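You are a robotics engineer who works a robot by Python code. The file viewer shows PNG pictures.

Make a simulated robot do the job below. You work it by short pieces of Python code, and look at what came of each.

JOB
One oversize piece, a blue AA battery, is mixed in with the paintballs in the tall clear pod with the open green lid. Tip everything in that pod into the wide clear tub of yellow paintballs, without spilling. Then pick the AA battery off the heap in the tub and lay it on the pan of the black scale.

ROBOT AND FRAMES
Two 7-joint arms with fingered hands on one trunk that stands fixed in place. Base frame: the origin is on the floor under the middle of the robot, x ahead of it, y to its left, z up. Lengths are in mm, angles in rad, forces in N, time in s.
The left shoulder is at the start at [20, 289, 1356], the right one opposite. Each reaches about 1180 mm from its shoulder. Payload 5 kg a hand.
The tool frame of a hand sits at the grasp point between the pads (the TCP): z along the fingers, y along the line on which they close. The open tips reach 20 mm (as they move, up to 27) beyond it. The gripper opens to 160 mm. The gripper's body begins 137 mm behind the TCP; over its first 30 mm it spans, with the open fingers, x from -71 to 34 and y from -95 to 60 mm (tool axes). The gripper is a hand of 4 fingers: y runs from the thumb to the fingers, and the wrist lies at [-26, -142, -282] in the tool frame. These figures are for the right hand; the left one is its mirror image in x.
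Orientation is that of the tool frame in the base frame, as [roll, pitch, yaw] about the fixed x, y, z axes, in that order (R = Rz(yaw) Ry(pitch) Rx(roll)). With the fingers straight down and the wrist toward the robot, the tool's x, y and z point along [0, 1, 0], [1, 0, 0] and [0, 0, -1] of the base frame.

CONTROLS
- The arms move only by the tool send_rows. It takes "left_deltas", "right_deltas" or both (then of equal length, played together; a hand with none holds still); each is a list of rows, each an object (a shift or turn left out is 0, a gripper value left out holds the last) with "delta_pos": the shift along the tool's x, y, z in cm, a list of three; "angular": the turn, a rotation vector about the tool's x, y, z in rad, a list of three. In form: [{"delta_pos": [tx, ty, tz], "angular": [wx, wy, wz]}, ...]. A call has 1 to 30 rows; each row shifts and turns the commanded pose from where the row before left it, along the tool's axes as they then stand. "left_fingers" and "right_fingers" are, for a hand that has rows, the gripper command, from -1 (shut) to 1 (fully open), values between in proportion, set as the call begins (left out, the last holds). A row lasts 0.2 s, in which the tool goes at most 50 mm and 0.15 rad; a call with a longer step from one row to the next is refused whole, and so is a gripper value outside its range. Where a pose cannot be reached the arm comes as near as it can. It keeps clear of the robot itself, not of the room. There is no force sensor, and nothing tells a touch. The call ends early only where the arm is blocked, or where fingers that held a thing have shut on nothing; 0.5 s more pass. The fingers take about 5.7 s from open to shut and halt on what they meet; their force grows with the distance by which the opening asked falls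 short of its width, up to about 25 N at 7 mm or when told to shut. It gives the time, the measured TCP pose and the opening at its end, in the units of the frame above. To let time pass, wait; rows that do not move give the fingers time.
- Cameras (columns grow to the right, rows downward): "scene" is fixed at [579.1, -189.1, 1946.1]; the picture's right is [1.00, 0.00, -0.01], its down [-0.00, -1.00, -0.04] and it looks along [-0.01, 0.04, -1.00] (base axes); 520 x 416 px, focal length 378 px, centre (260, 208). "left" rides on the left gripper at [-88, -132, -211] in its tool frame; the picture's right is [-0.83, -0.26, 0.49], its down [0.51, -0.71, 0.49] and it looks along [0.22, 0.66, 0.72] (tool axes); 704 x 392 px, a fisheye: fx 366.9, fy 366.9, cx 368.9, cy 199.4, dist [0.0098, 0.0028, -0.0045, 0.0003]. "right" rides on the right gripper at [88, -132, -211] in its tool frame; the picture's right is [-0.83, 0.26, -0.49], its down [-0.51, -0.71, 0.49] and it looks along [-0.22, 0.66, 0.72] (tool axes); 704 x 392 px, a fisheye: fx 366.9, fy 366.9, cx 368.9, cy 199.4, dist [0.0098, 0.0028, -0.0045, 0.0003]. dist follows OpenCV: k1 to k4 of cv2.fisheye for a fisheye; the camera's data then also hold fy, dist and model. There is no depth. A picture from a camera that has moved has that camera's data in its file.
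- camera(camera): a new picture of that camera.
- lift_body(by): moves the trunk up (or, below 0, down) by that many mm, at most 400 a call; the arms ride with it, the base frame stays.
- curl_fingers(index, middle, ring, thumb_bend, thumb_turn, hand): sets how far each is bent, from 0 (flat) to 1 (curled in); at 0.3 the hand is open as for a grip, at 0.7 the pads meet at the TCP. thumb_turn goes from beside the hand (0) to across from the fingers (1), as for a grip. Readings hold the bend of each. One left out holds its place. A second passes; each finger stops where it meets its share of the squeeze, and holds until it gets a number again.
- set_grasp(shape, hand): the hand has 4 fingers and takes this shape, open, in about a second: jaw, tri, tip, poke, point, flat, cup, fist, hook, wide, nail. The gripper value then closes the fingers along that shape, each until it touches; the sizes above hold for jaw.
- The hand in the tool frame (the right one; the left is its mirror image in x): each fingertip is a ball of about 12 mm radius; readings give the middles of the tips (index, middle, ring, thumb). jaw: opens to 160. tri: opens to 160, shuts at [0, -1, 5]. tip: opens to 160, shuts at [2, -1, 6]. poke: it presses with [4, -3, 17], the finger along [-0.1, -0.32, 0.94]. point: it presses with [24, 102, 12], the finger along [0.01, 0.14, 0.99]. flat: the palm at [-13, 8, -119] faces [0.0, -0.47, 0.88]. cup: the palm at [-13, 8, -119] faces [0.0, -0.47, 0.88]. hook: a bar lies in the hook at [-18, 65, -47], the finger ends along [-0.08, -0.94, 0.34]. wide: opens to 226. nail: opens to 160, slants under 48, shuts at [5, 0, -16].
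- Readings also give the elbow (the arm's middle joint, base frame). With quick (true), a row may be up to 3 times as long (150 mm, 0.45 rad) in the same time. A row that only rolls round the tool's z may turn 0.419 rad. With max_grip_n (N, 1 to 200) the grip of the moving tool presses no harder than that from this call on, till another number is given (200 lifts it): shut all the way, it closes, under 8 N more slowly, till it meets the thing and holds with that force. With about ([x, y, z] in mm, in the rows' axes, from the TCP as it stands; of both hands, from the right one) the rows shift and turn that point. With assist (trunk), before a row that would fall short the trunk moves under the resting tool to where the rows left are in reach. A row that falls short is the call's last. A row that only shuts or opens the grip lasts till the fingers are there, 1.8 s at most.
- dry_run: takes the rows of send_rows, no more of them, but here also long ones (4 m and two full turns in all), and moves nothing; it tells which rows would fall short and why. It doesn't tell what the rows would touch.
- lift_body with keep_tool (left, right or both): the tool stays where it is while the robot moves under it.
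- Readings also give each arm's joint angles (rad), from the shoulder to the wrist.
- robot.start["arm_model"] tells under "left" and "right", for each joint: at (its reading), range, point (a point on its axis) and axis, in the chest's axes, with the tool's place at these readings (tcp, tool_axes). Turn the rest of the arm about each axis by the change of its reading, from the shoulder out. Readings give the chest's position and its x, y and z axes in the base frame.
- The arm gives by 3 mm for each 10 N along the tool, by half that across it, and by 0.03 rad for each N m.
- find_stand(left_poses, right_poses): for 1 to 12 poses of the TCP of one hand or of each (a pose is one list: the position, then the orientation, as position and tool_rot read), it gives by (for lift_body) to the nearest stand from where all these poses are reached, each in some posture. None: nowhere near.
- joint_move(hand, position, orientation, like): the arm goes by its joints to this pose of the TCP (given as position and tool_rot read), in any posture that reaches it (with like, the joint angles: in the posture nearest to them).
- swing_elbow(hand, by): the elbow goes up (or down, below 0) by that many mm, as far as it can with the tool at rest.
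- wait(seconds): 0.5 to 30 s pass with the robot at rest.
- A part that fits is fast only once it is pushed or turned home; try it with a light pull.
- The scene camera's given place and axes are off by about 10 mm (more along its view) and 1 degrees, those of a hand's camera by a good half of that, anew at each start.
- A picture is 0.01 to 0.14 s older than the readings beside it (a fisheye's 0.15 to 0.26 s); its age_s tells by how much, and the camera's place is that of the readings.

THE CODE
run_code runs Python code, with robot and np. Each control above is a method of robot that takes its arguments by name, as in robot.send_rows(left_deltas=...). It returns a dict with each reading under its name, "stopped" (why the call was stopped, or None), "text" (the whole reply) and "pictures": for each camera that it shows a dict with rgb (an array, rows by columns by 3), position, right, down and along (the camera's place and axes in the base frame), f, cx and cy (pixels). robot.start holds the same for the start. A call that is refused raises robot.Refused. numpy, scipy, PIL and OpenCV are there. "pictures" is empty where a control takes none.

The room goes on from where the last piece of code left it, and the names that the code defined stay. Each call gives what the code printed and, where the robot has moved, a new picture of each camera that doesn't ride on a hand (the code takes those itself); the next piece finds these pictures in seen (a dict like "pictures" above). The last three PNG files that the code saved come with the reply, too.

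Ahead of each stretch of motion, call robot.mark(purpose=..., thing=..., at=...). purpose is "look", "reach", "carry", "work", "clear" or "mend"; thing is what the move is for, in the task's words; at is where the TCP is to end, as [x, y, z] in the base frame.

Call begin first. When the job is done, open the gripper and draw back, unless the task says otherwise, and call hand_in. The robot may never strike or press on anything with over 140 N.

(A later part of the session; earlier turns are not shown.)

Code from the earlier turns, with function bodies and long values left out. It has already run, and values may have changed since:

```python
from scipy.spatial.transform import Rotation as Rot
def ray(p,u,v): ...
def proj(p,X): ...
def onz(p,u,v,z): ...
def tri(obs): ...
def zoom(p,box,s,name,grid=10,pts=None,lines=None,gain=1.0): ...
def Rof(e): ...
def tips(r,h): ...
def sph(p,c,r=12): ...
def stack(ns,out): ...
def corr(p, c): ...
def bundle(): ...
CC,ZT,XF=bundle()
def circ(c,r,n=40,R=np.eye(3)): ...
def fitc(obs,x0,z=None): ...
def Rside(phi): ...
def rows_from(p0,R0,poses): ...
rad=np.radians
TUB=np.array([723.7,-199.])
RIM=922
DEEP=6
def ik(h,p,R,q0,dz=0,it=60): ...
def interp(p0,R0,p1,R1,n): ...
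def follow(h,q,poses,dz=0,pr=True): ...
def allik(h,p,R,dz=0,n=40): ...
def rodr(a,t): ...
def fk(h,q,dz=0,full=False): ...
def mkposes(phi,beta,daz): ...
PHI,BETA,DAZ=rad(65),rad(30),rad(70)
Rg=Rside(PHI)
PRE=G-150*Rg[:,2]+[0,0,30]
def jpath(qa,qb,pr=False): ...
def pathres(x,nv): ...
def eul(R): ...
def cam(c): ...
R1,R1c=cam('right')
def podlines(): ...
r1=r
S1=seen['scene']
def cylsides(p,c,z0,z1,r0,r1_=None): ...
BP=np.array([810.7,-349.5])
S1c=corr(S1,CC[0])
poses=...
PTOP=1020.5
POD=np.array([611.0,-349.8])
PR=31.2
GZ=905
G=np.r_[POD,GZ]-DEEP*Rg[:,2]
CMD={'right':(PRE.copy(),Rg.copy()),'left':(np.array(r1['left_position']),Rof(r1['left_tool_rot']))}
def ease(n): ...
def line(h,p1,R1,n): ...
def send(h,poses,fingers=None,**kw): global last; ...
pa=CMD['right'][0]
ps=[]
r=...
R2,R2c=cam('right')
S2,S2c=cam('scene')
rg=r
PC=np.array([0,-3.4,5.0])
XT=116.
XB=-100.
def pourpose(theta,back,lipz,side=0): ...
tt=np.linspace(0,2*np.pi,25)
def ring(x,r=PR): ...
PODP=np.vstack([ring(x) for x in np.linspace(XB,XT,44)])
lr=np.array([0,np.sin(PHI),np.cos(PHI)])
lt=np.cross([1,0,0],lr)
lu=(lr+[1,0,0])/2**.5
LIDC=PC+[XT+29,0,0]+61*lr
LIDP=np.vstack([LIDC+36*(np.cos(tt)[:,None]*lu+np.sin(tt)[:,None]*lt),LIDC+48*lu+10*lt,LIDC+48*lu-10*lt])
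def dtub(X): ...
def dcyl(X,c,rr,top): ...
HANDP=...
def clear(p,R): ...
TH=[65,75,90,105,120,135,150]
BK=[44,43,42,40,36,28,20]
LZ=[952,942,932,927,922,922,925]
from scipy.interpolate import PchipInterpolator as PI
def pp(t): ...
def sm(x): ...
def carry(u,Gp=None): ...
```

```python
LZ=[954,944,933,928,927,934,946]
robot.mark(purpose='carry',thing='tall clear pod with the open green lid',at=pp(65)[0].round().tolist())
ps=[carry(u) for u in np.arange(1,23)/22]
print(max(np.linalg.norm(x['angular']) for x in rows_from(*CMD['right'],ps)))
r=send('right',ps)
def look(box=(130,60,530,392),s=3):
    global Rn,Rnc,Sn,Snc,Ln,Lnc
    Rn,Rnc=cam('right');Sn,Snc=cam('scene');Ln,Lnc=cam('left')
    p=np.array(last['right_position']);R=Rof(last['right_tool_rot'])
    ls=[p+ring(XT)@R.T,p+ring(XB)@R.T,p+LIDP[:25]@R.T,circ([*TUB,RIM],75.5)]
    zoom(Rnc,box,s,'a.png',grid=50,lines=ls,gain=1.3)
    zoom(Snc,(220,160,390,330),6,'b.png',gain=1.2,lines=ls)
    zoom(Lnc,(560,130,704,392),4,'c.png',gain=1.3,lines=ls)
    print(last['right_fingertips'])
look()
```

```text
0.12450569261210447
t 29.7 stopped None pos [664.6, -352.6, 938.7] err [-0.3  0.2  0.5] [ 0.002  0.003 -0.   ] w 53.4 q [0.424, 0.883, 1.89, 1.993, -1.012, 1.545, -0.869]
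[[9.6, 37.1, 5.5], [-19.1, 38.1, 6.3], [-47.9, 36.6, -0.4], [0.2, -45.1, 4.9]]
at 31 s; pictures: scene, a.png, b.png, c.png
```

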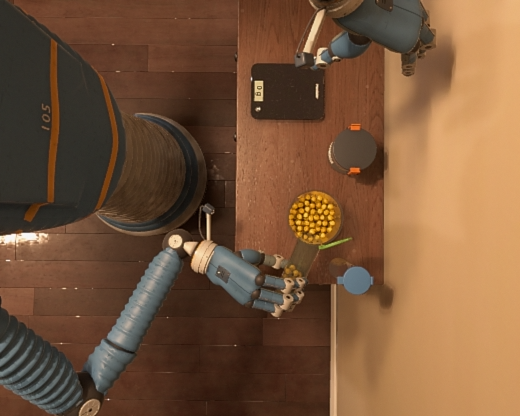

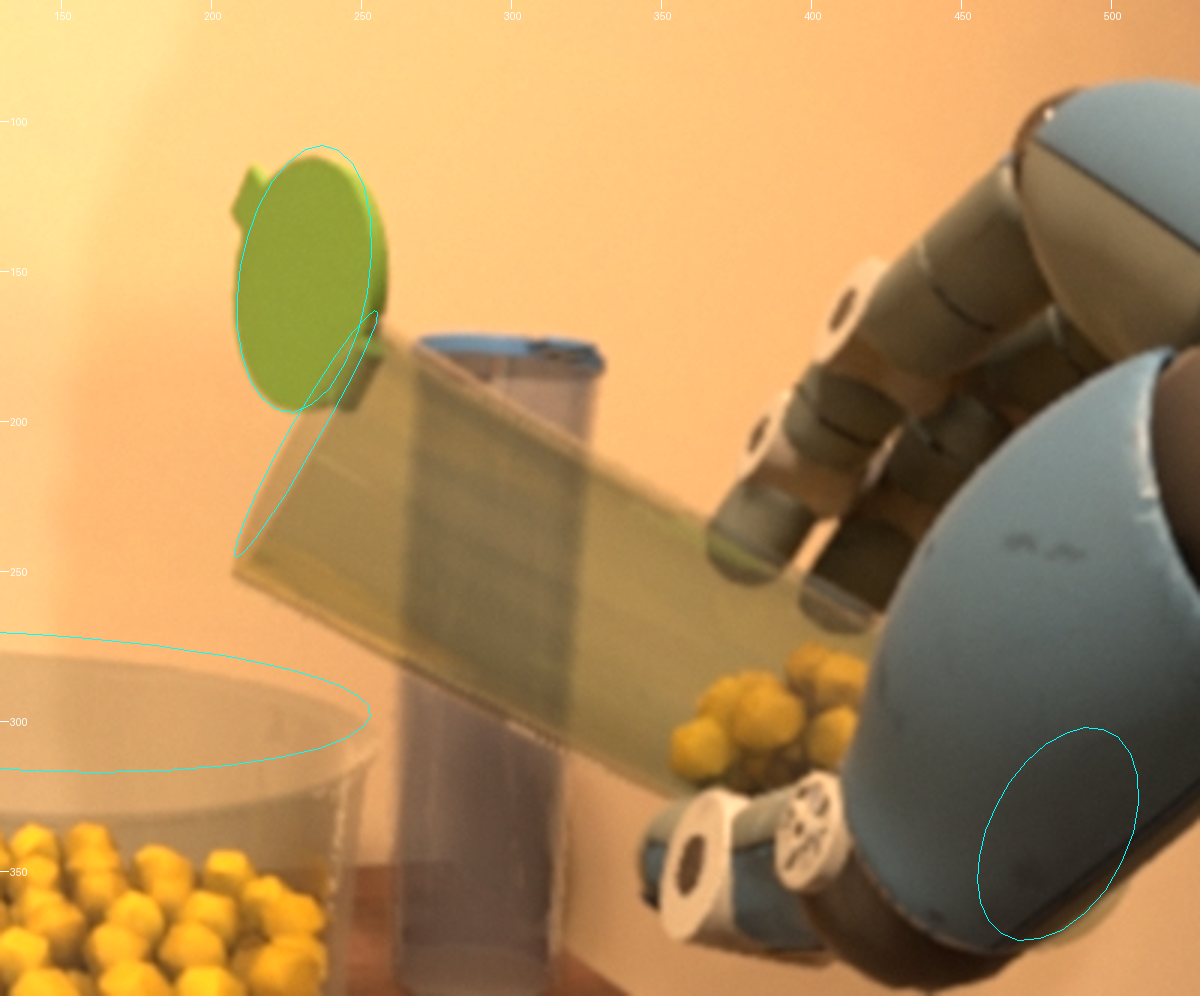

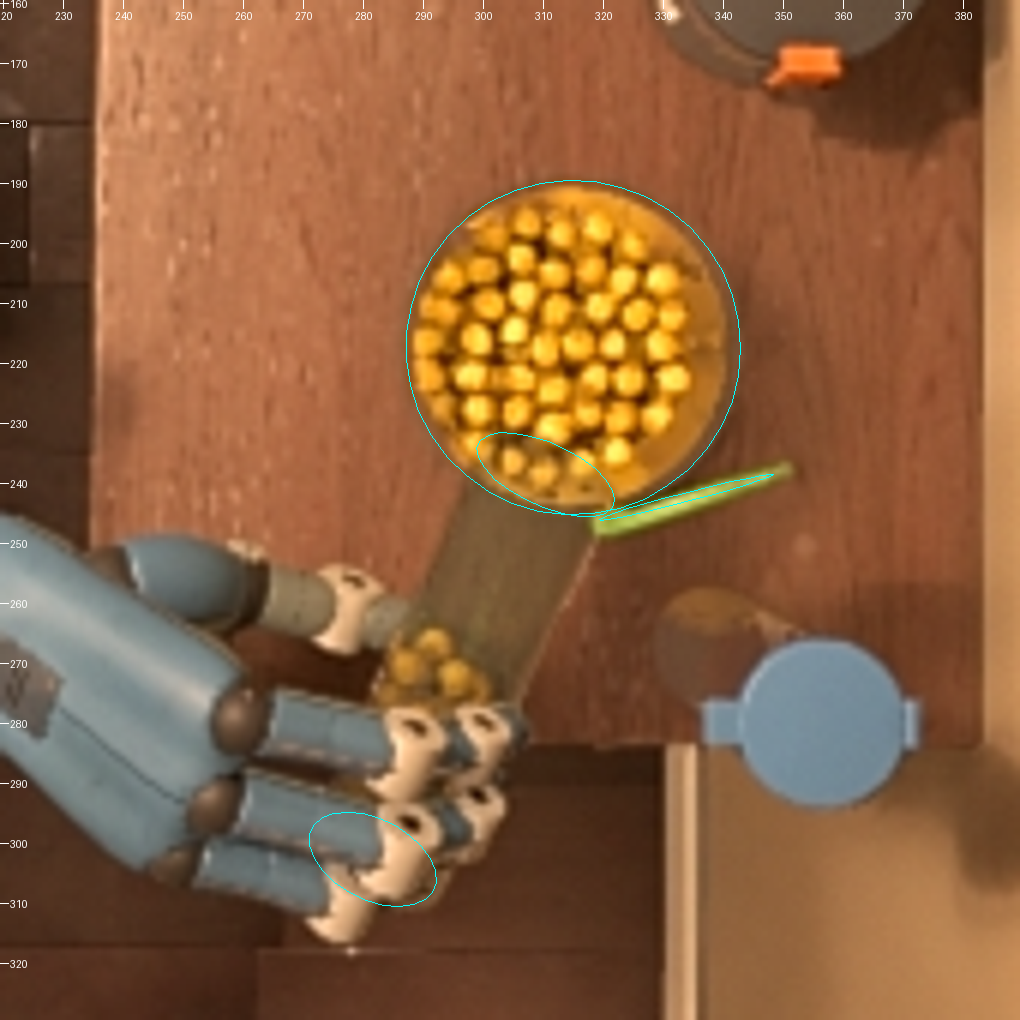

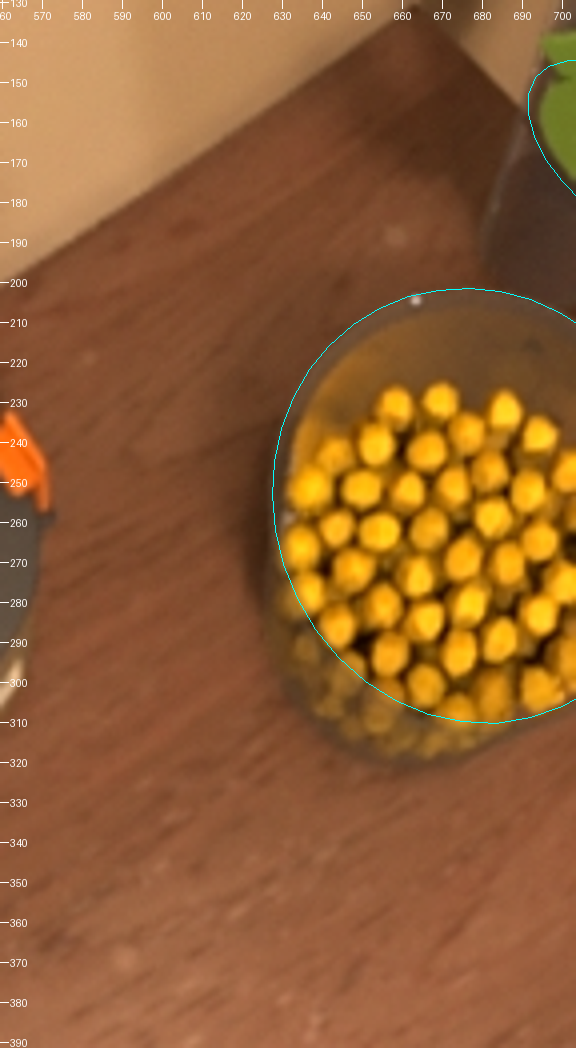

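```python
RIM=917
robot.mark(purpose='work',thing='tip the pod into the wide clear tub',at=pp(130)[0].round().tolist())
ths=PI([0,2,10,20],[65,69,88,98])(np.arange(1,21))
r=send('right',[pp(t) for t in ths])
look((60,60,460,392))
```

```text
t 35.5 stopped None pos [669.3, -340.6, 981.5] err [-0.3 -0.7 -0.6] [0.002 0.001 0.002] w 53.4 q [0.562, 0.902, 1.819, 2.107, -0.942, 1.552, -1.531]
[[9.6, 37.1, 5.5], [-19.1, 38.1, 6.3], [-47.9, 36.6, -0.4], [0.2, -45.1, 4.9]]
at 36 s; pictures: scene, a.png, b.png, c.png
```

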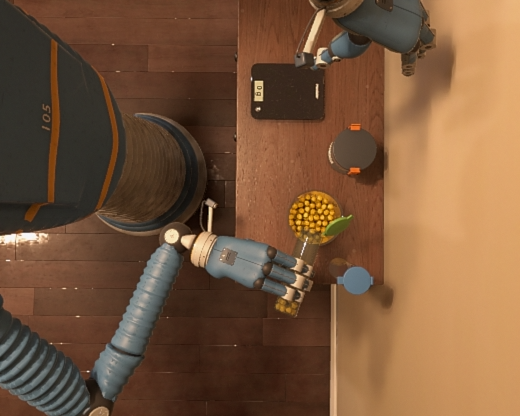

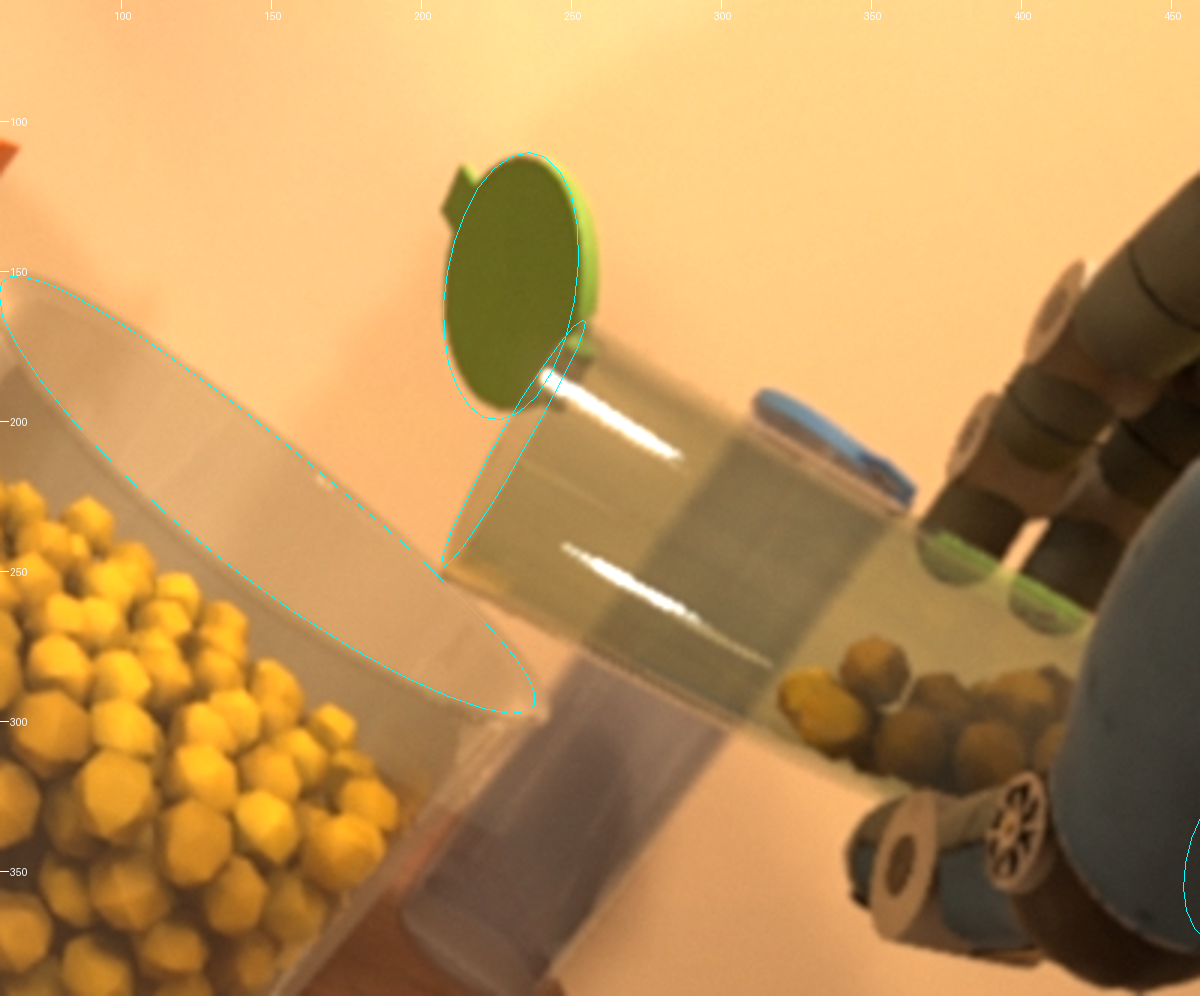

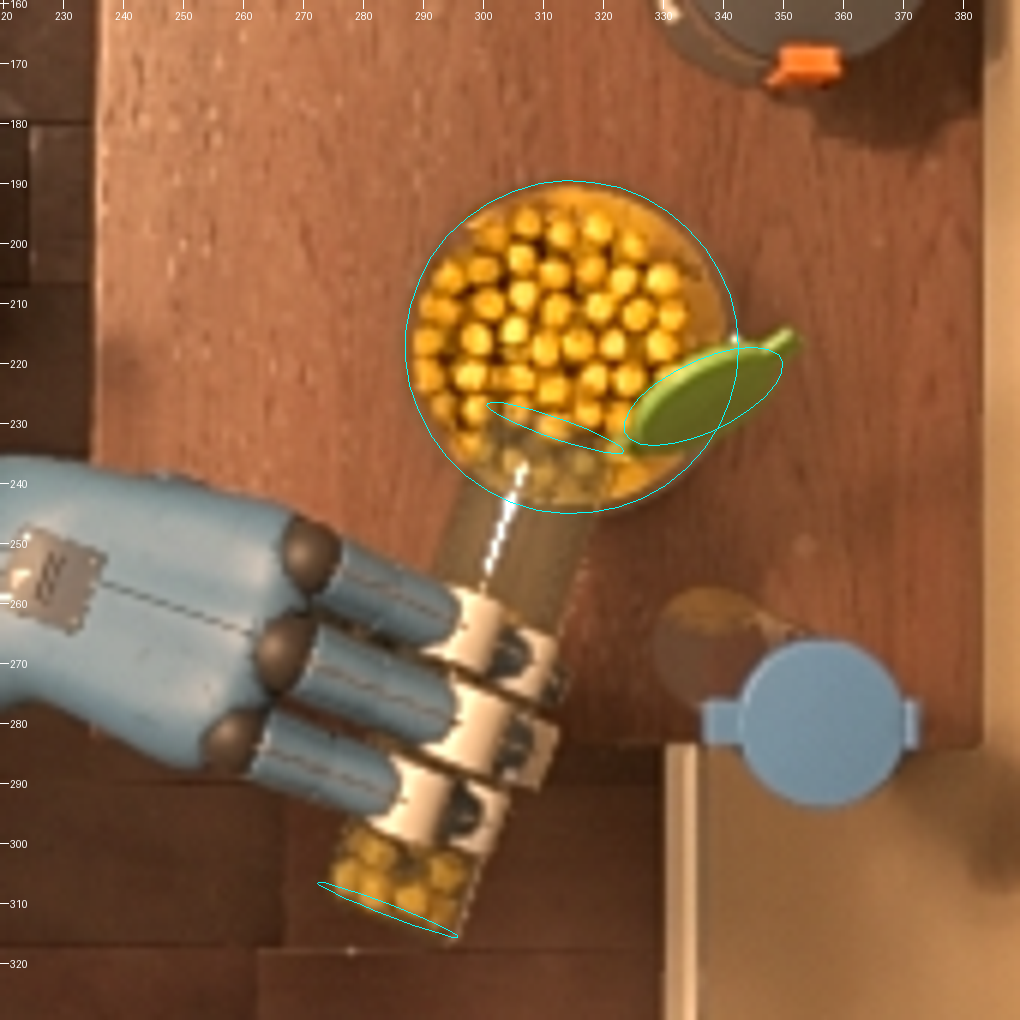

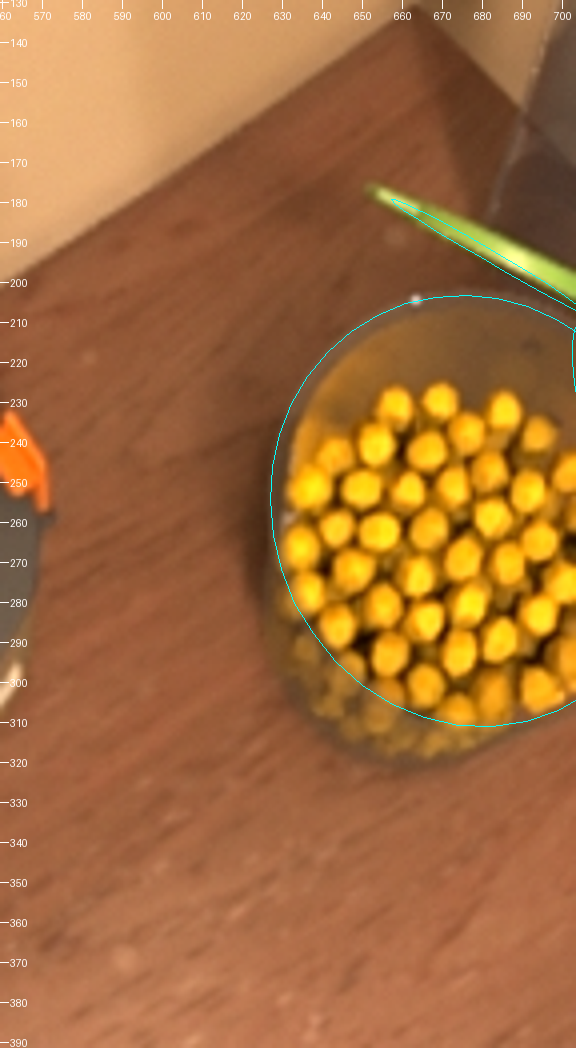

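```python
r=send('right',[pp(t) for t in np.linspace(98,111,21)[1:]])
look((20,20,460,392))
```

```text
t 44.9 stopped None pos [676.3, -322.3, 1003.0] err [ 0.9  1.6 -0.2] [ 0.005 -0.006  0.001] w 53.5 q [0.634, 0.871, 1.789, 2.136, -0.897, 1.567, -1.808]
[[9.6, 37.1, 5.5], [-19.1, 38.1, 6.3], [-47.9, 36.6, -0.4], [0.2, -45.1, 4.9]]
at 46 s; pictures: scene, a.png, b.png, c.png
```

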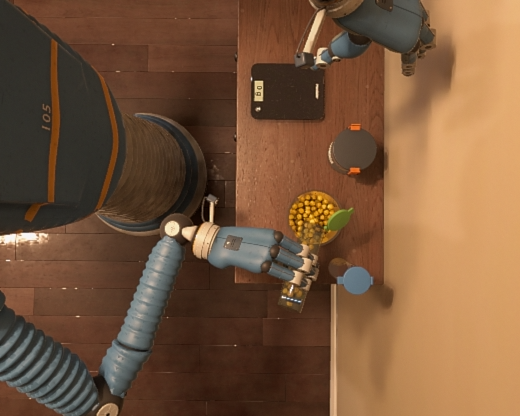

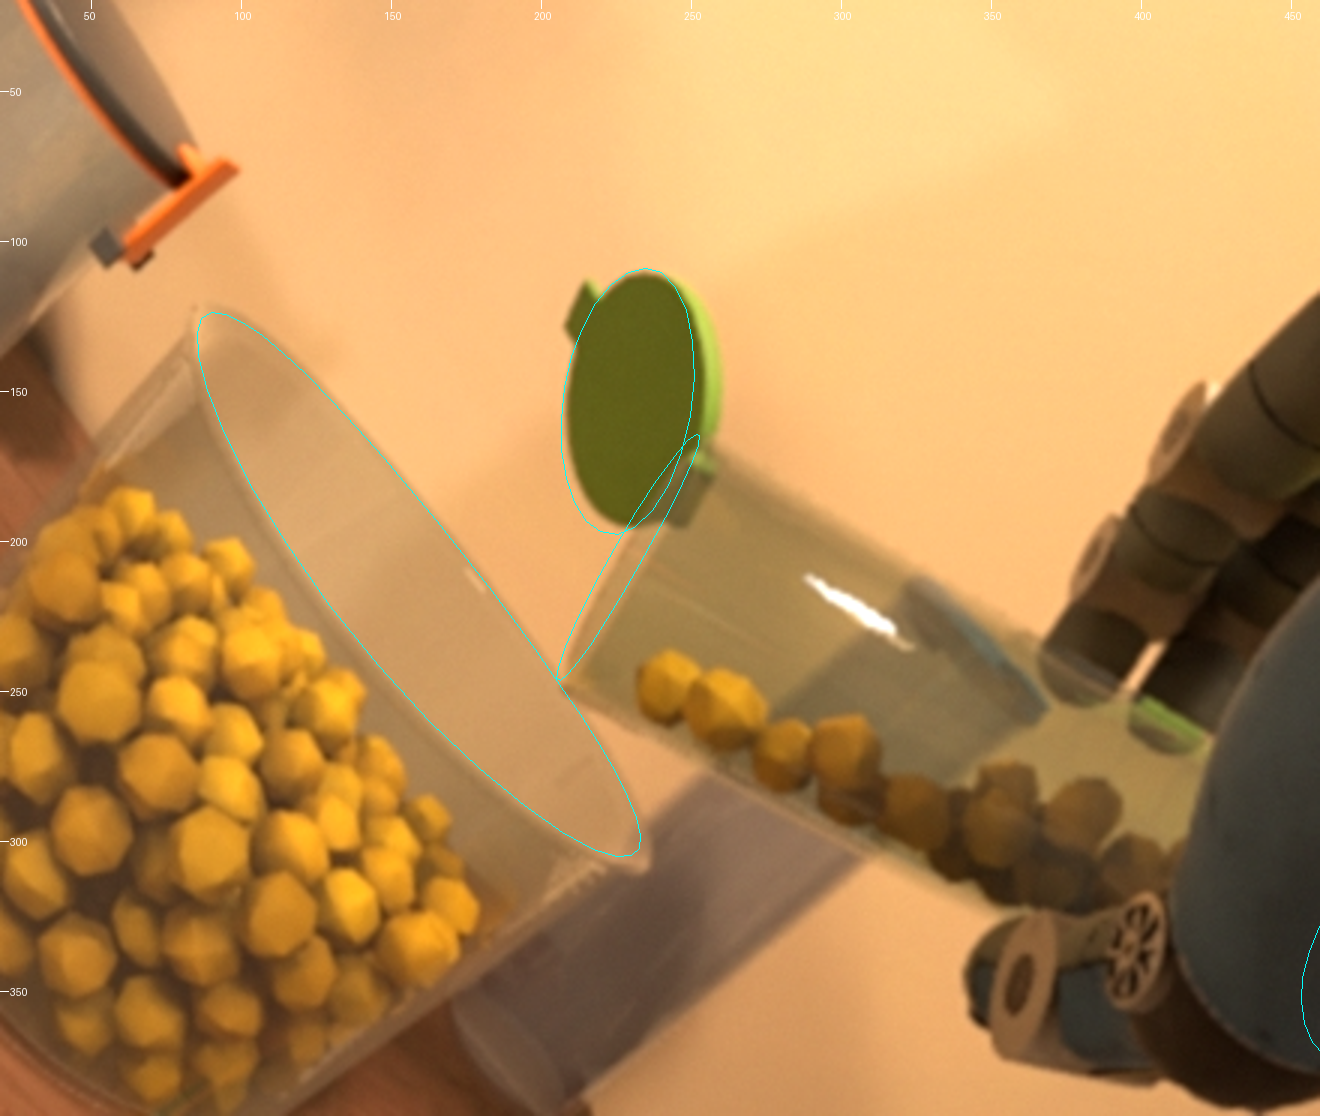

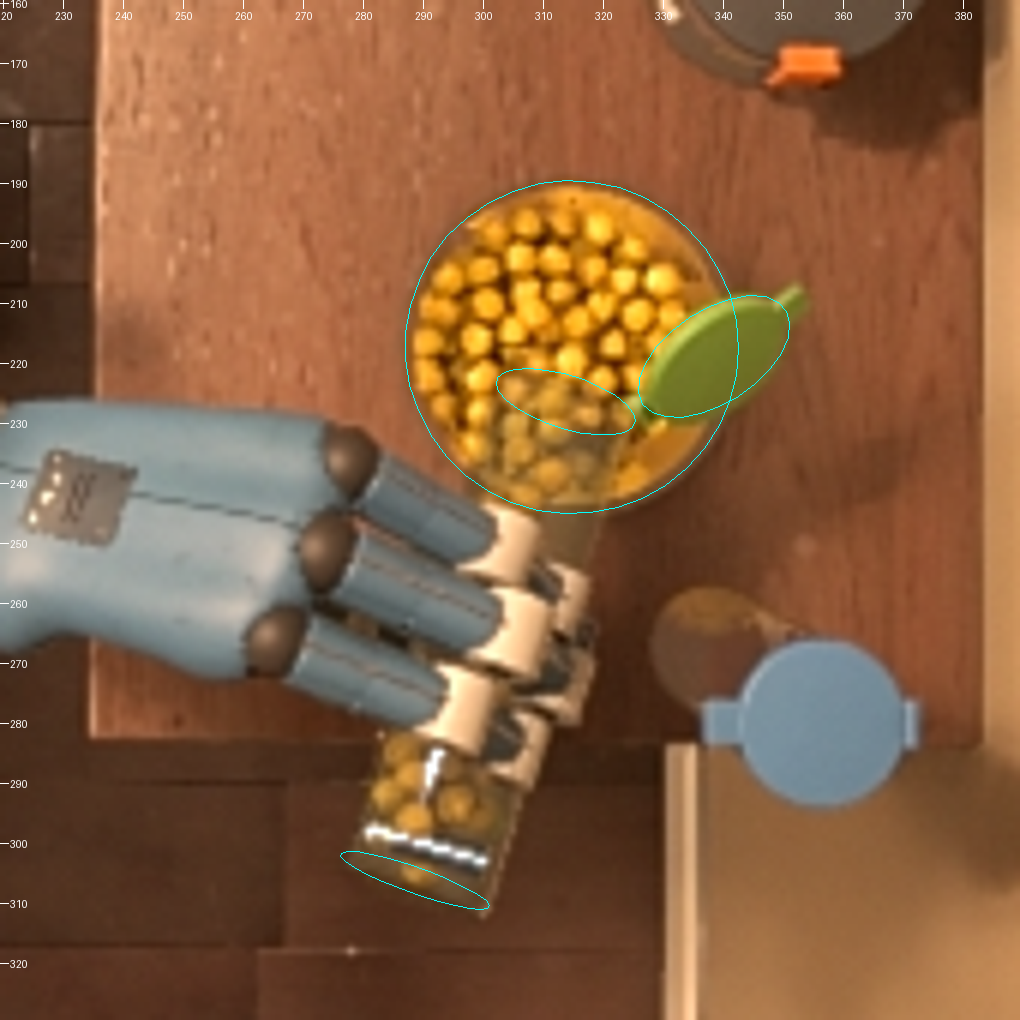

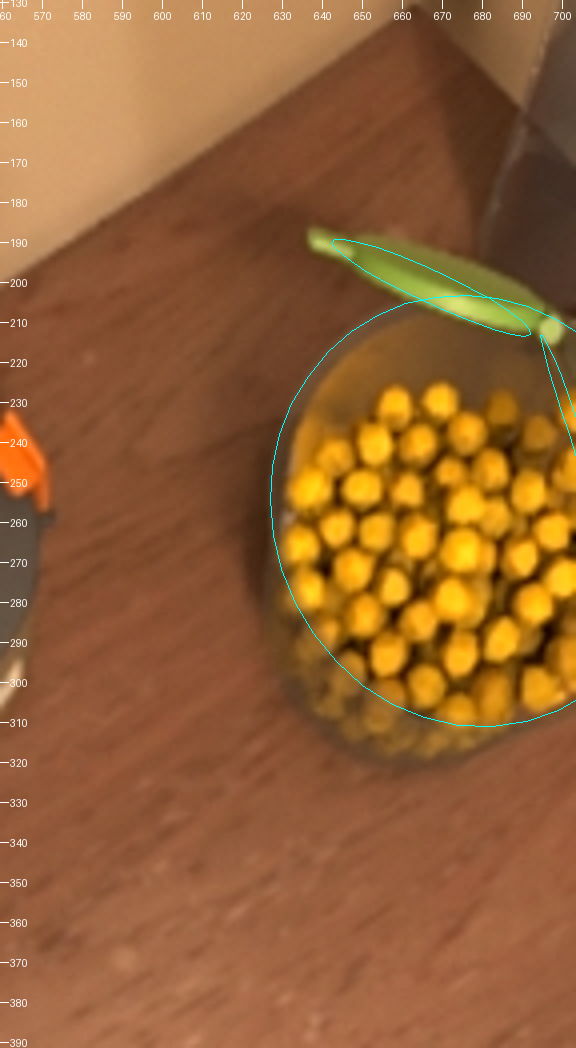

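```python
a=[robot.camera(camera='scene')['pictures']['scene']['rgb'].astype(float) for _ in range(3)]
q=dict(Snc);q['rgb']=np.mean(a,0)
zoom(q,(260,220,340,320),10,'a.png',gain=1.7)
Rn,Rnc=cam('right')
zoom(Rnc,(200,200,540,392),4,'b.png',gain=1.9,grid=50)
```

```text
at 51 s; pictures: a.png, b.png
```

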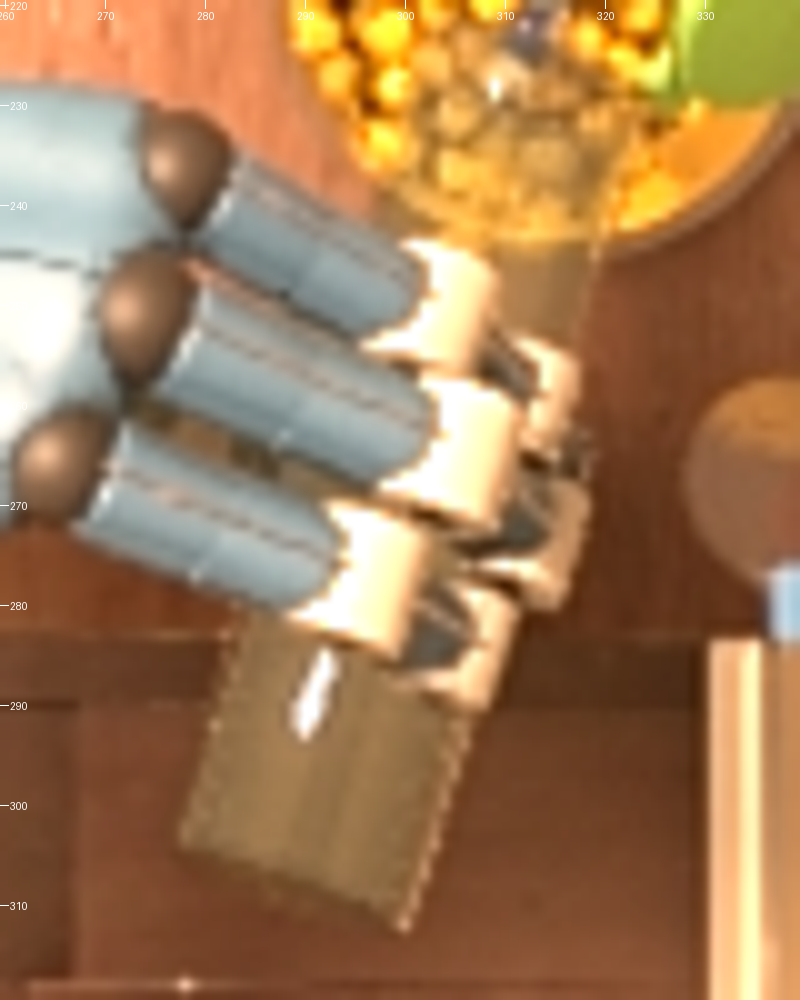

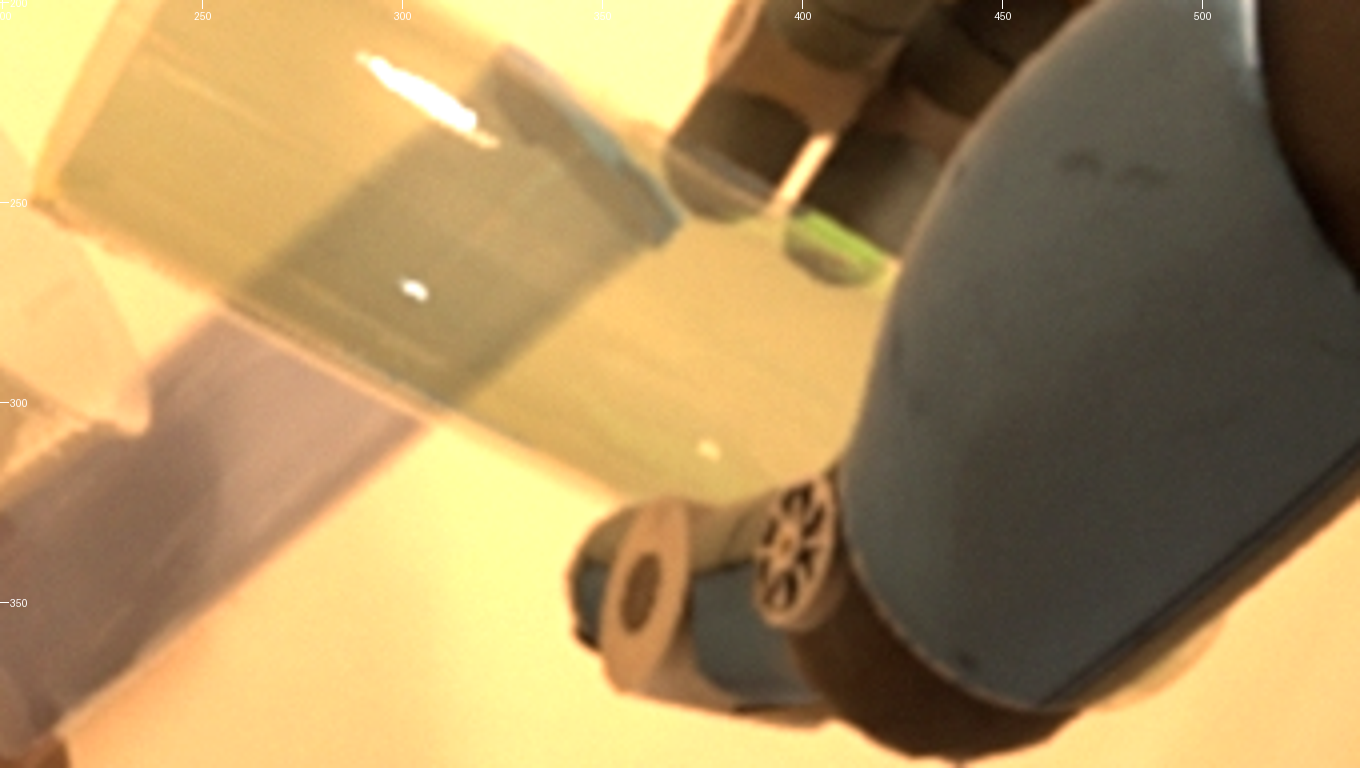

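```python
Rn,Rnc=cam('right');Sn,Snc=cam('scene');Ln,Lnc=cam('left')
R3,R3c,S3c,L3,L3c=Rn,Rnc,Snc,Ln,Lnc
zoom(Rnc,(0,100,280,392),4,'a.png',grid=20,gain=1.3)
zoom(Snc,(150,0,450,416),3,'b.png',gain=1.3,grid=50)
zoom(Lnc,(610,180,704,330),7,'c.png',gain=1.3)
```

```text
at 53 s; pictures: a.png, b.png, c.png
```

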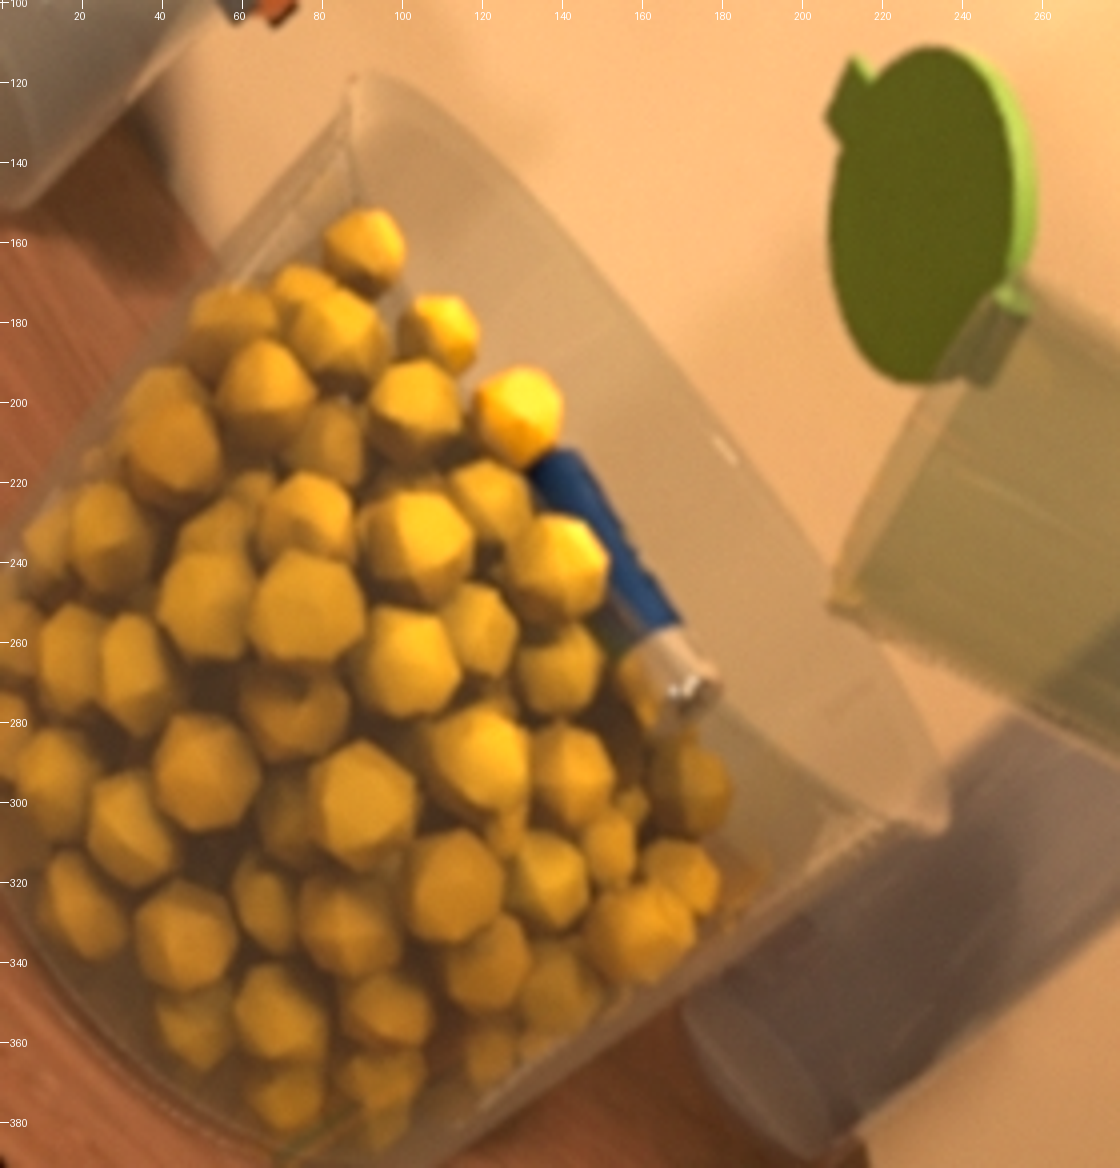

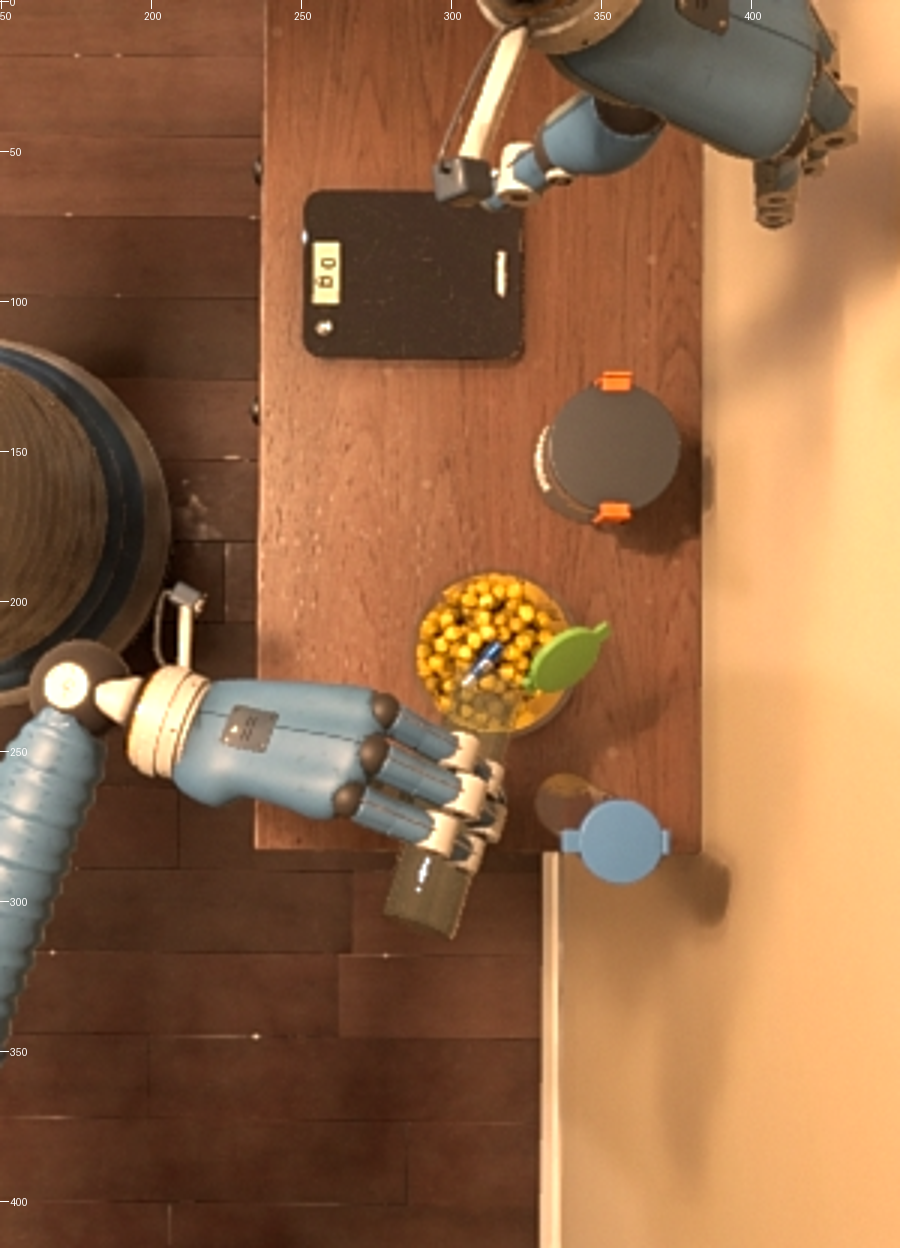

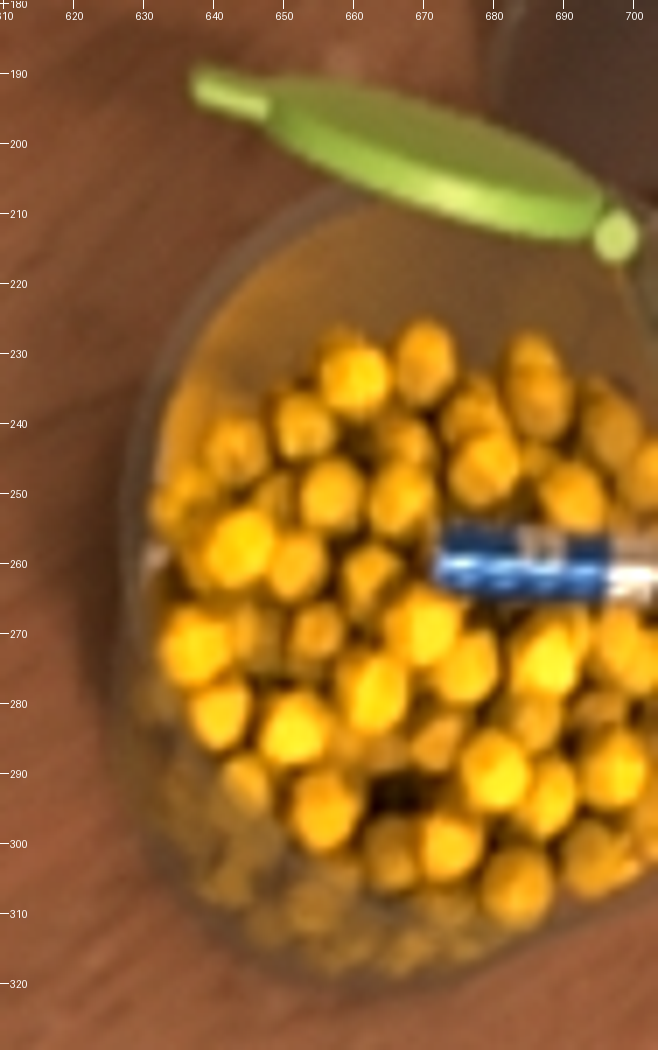

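```python
print(clear(*pp(128)))
r=send('right',[pp(111+17*s) for s in ease(7)]+[pp(128)]*2)
look((0,20,460,392))
```

```text
{'tab': 125, 'podtub': 35, 'lidtub': 22, 'handtub': 78, 'handtab': 144, 'blue': 54, 'can': 87}
t 54.8 stopped None pos [686.1, -291.9, 1030.8] err [-0.6  1.   0.8] [ 0.003 -0.003  0.001] w 53.5 q [0.737, 0.794, 1.745, 2.145, -0.82, 1.599, -2.18]
[[11.2, 37.4, 6.2], [-19.1, 38.1, 6.3], [-47.9, 36.6, -0.4], [0.2, -45.1, 4.9]]
at 56 s; pictures: scene, a.png, b.png, c.png
```

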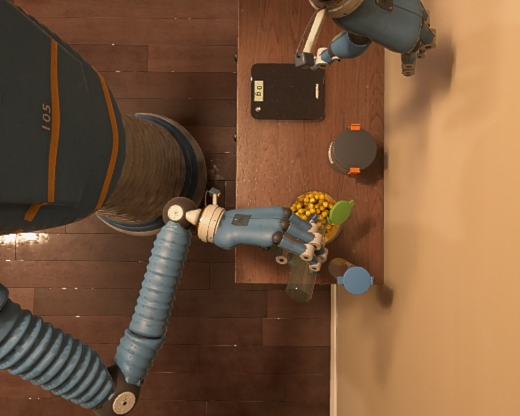

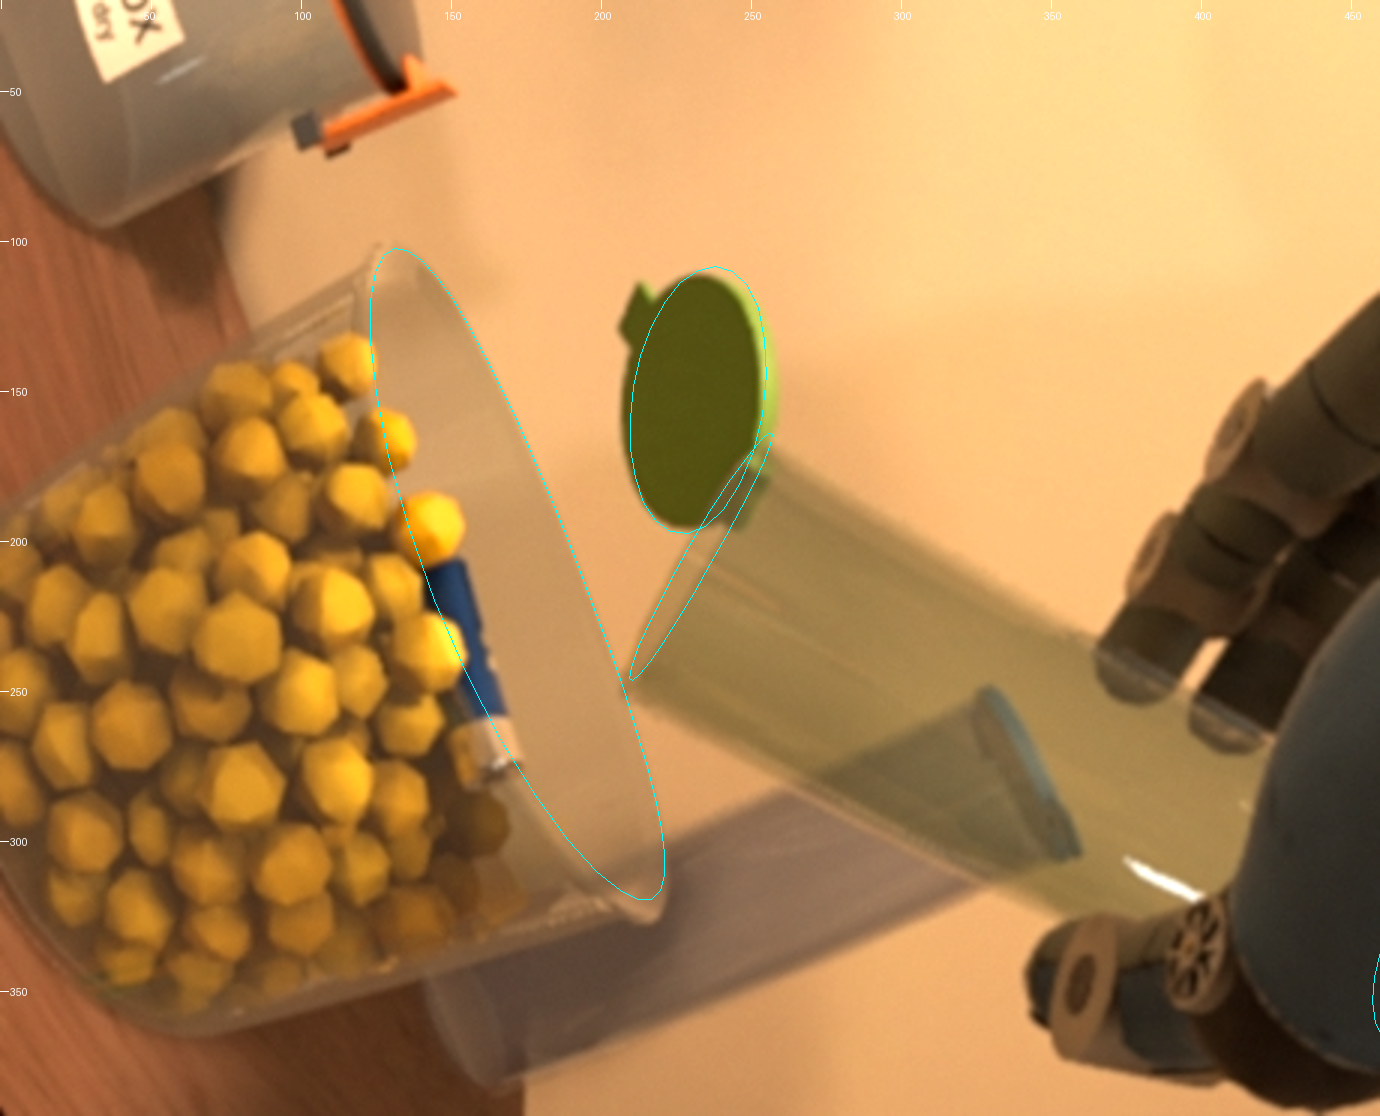

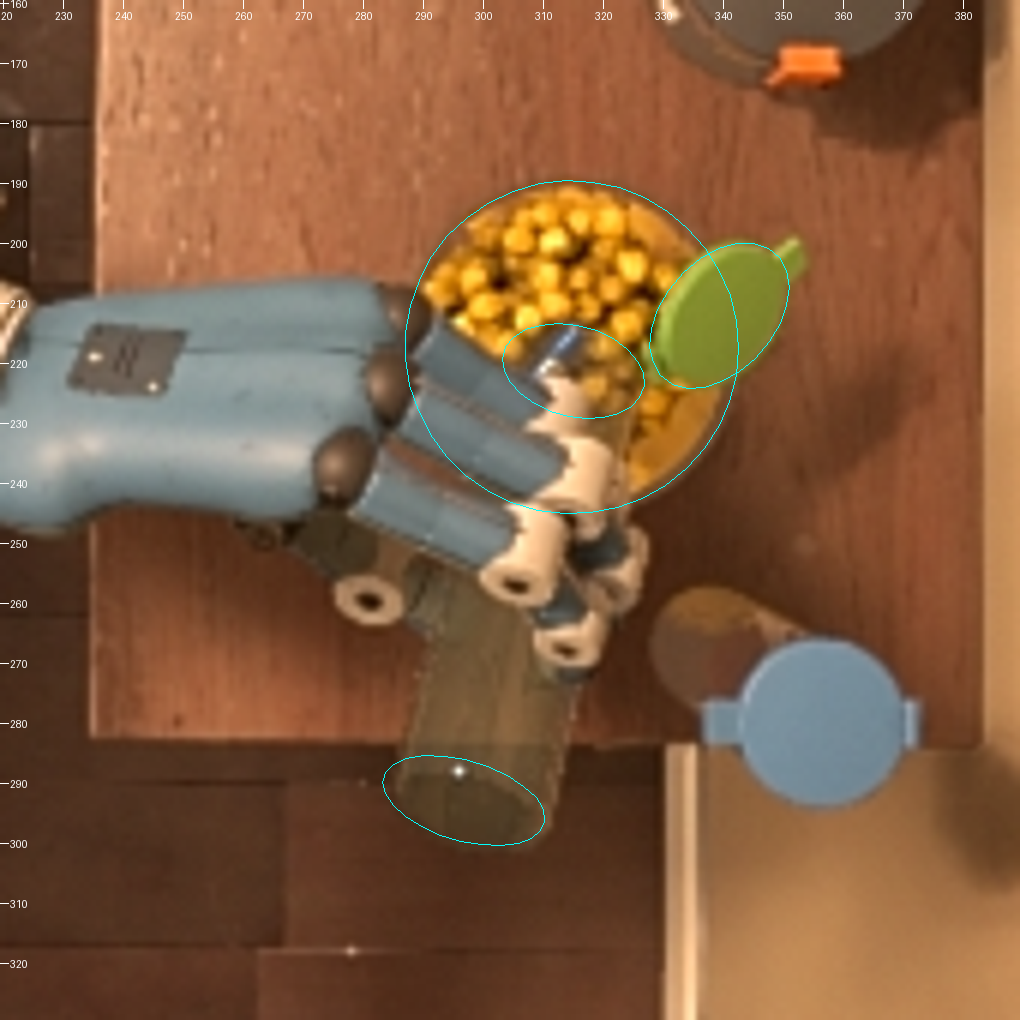

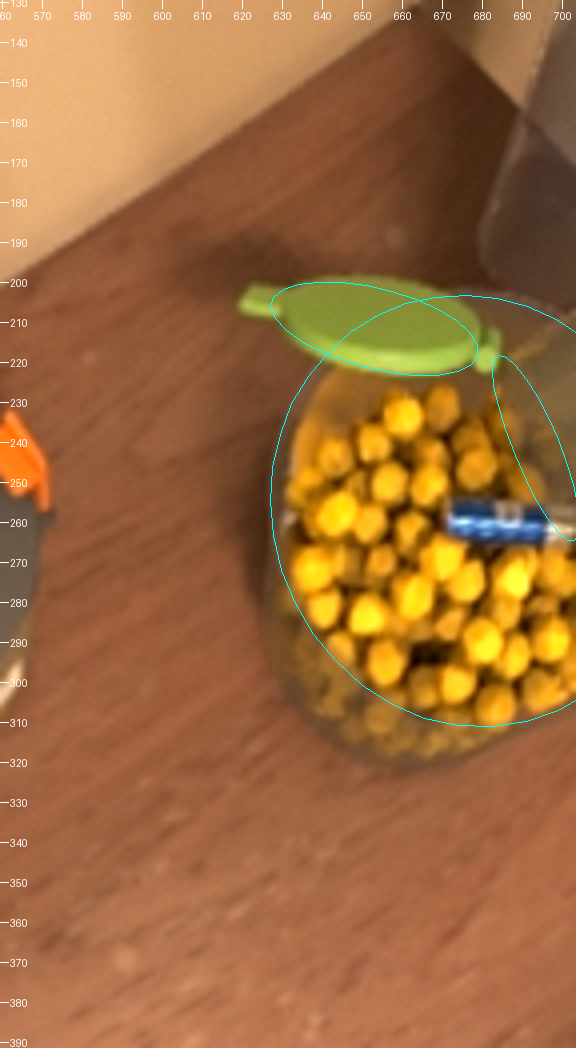

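```python
R4,R4c=Rn,Rnc
G2=G+3.4*Rg[:,1]+[0,2,-0.3]
pe,Re=pp(128)
def back(u):
    # u 0..1 from pouring pose to the table
    th=128*(1-sm(u/0.8));a=sm((u-0.3)/0.55)
    yaw=(DAZ-np.pi/2+BETA)*(1-a)+PHI*a
    R=Rside(yaw)@Rot.from_rotvec(-np.array([0,np.sin(BETA),np.cos(BETA)])*rad(th)).as_matrix()
    x=pe[0]+(G2[0]-pe[0])*sm(u/0.85);y=pe[1]+(G2[1]-pe[1])*sm(u/0.42)
    z=float(PI([0,0.08,0.4,0.8,0.93,1],[pe[2],pe[2]-1,972,G2[2]+22,G2[2]+4,G2[2]])(u))
    return np.array([x,y,z]),R
ps=[back(u) for u in np.arange(1,31)/30]
cl=[clear(*x) for x in ps];mn={k:min(c[k] for c in cl) for k in cl[0]};print(mn,[c['tab'] for c in cl])
rows=rows_from(*CMD['right'],ps);ma=max(np.linalg.norm(x['angular']) for x in rows);print(ma)
d=robot.dry_run(right_deltas=rows)['text'];print(d)
if ma<0.15 and 'every row' in d and min(v for k,v in mn.items() if k!='tab')>12:
    robot.mark(purpose='carry',thing='empty pod back to its place',at=G2.round().tolist())
    r=send('right',ps)
    look()
```

```text
{'tab': 0, 'podtub': 35, 'lidtub': 23, 'handtub': 65, 'handtab': 20, 'blue': 49, 'can': 88} [126, 127, 130, 133, 135, 139, 143, 148, 146, 126, 107, 91, 77, 65, 55, 47, 42, 38, 35, 32, 31, 28, 26, 22, 17, 12, 7, 4, 2, 0]
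0.154304890133581
every row is in reach
right fingertips at the last pose, as now bent (base frame): [[648.0, -365.0, 915.0], [649.0, -365.0, 885.0], [645.0, -370.0, 856.0], [572.0, -330.0, 904.0]]
at 56 s; pictures: scene
```

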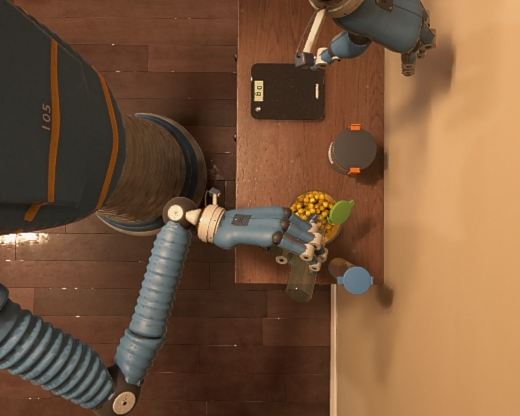

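```python
uu=np.arange(1,31)/30;uu=uu+0.012*np.sin(2*np.pi*uu)
ps=[back(min(u,1)) for u in uu]
rows=rows_from(*CMD['right'],ps);ma=max(np.linalg.norm(x['angular']) for x in rows);print(ma)
if ma<0.15:
    robot.mark(purpose='carry',thing='empty pod back to its place',at=G2.round().tolist())
    r=send('right',ps)
    look()
    zoom(Snc,(280,183,350,253),14,'c.png',gain=1.1,grid=5)
```

```text
0.14293083013709312
t 61.8 stopped None pos [611.0, -355.3, 904.7] err [-0.5 -0.6  0. ] [-0.003  0.006 -0.003] w 55.4 q [0.442, 1.197, 1.801, 1.655, -1.918, 0.775, 1.407]
[[10.4, 37.2, 5.6], [-19.1, 38.1, 6.3], [-47.9, 36.6, -0.4], [0.3, -46.4, 4.0]]
at 62 s; pictures: scene, a.png, b.png, c.png
```

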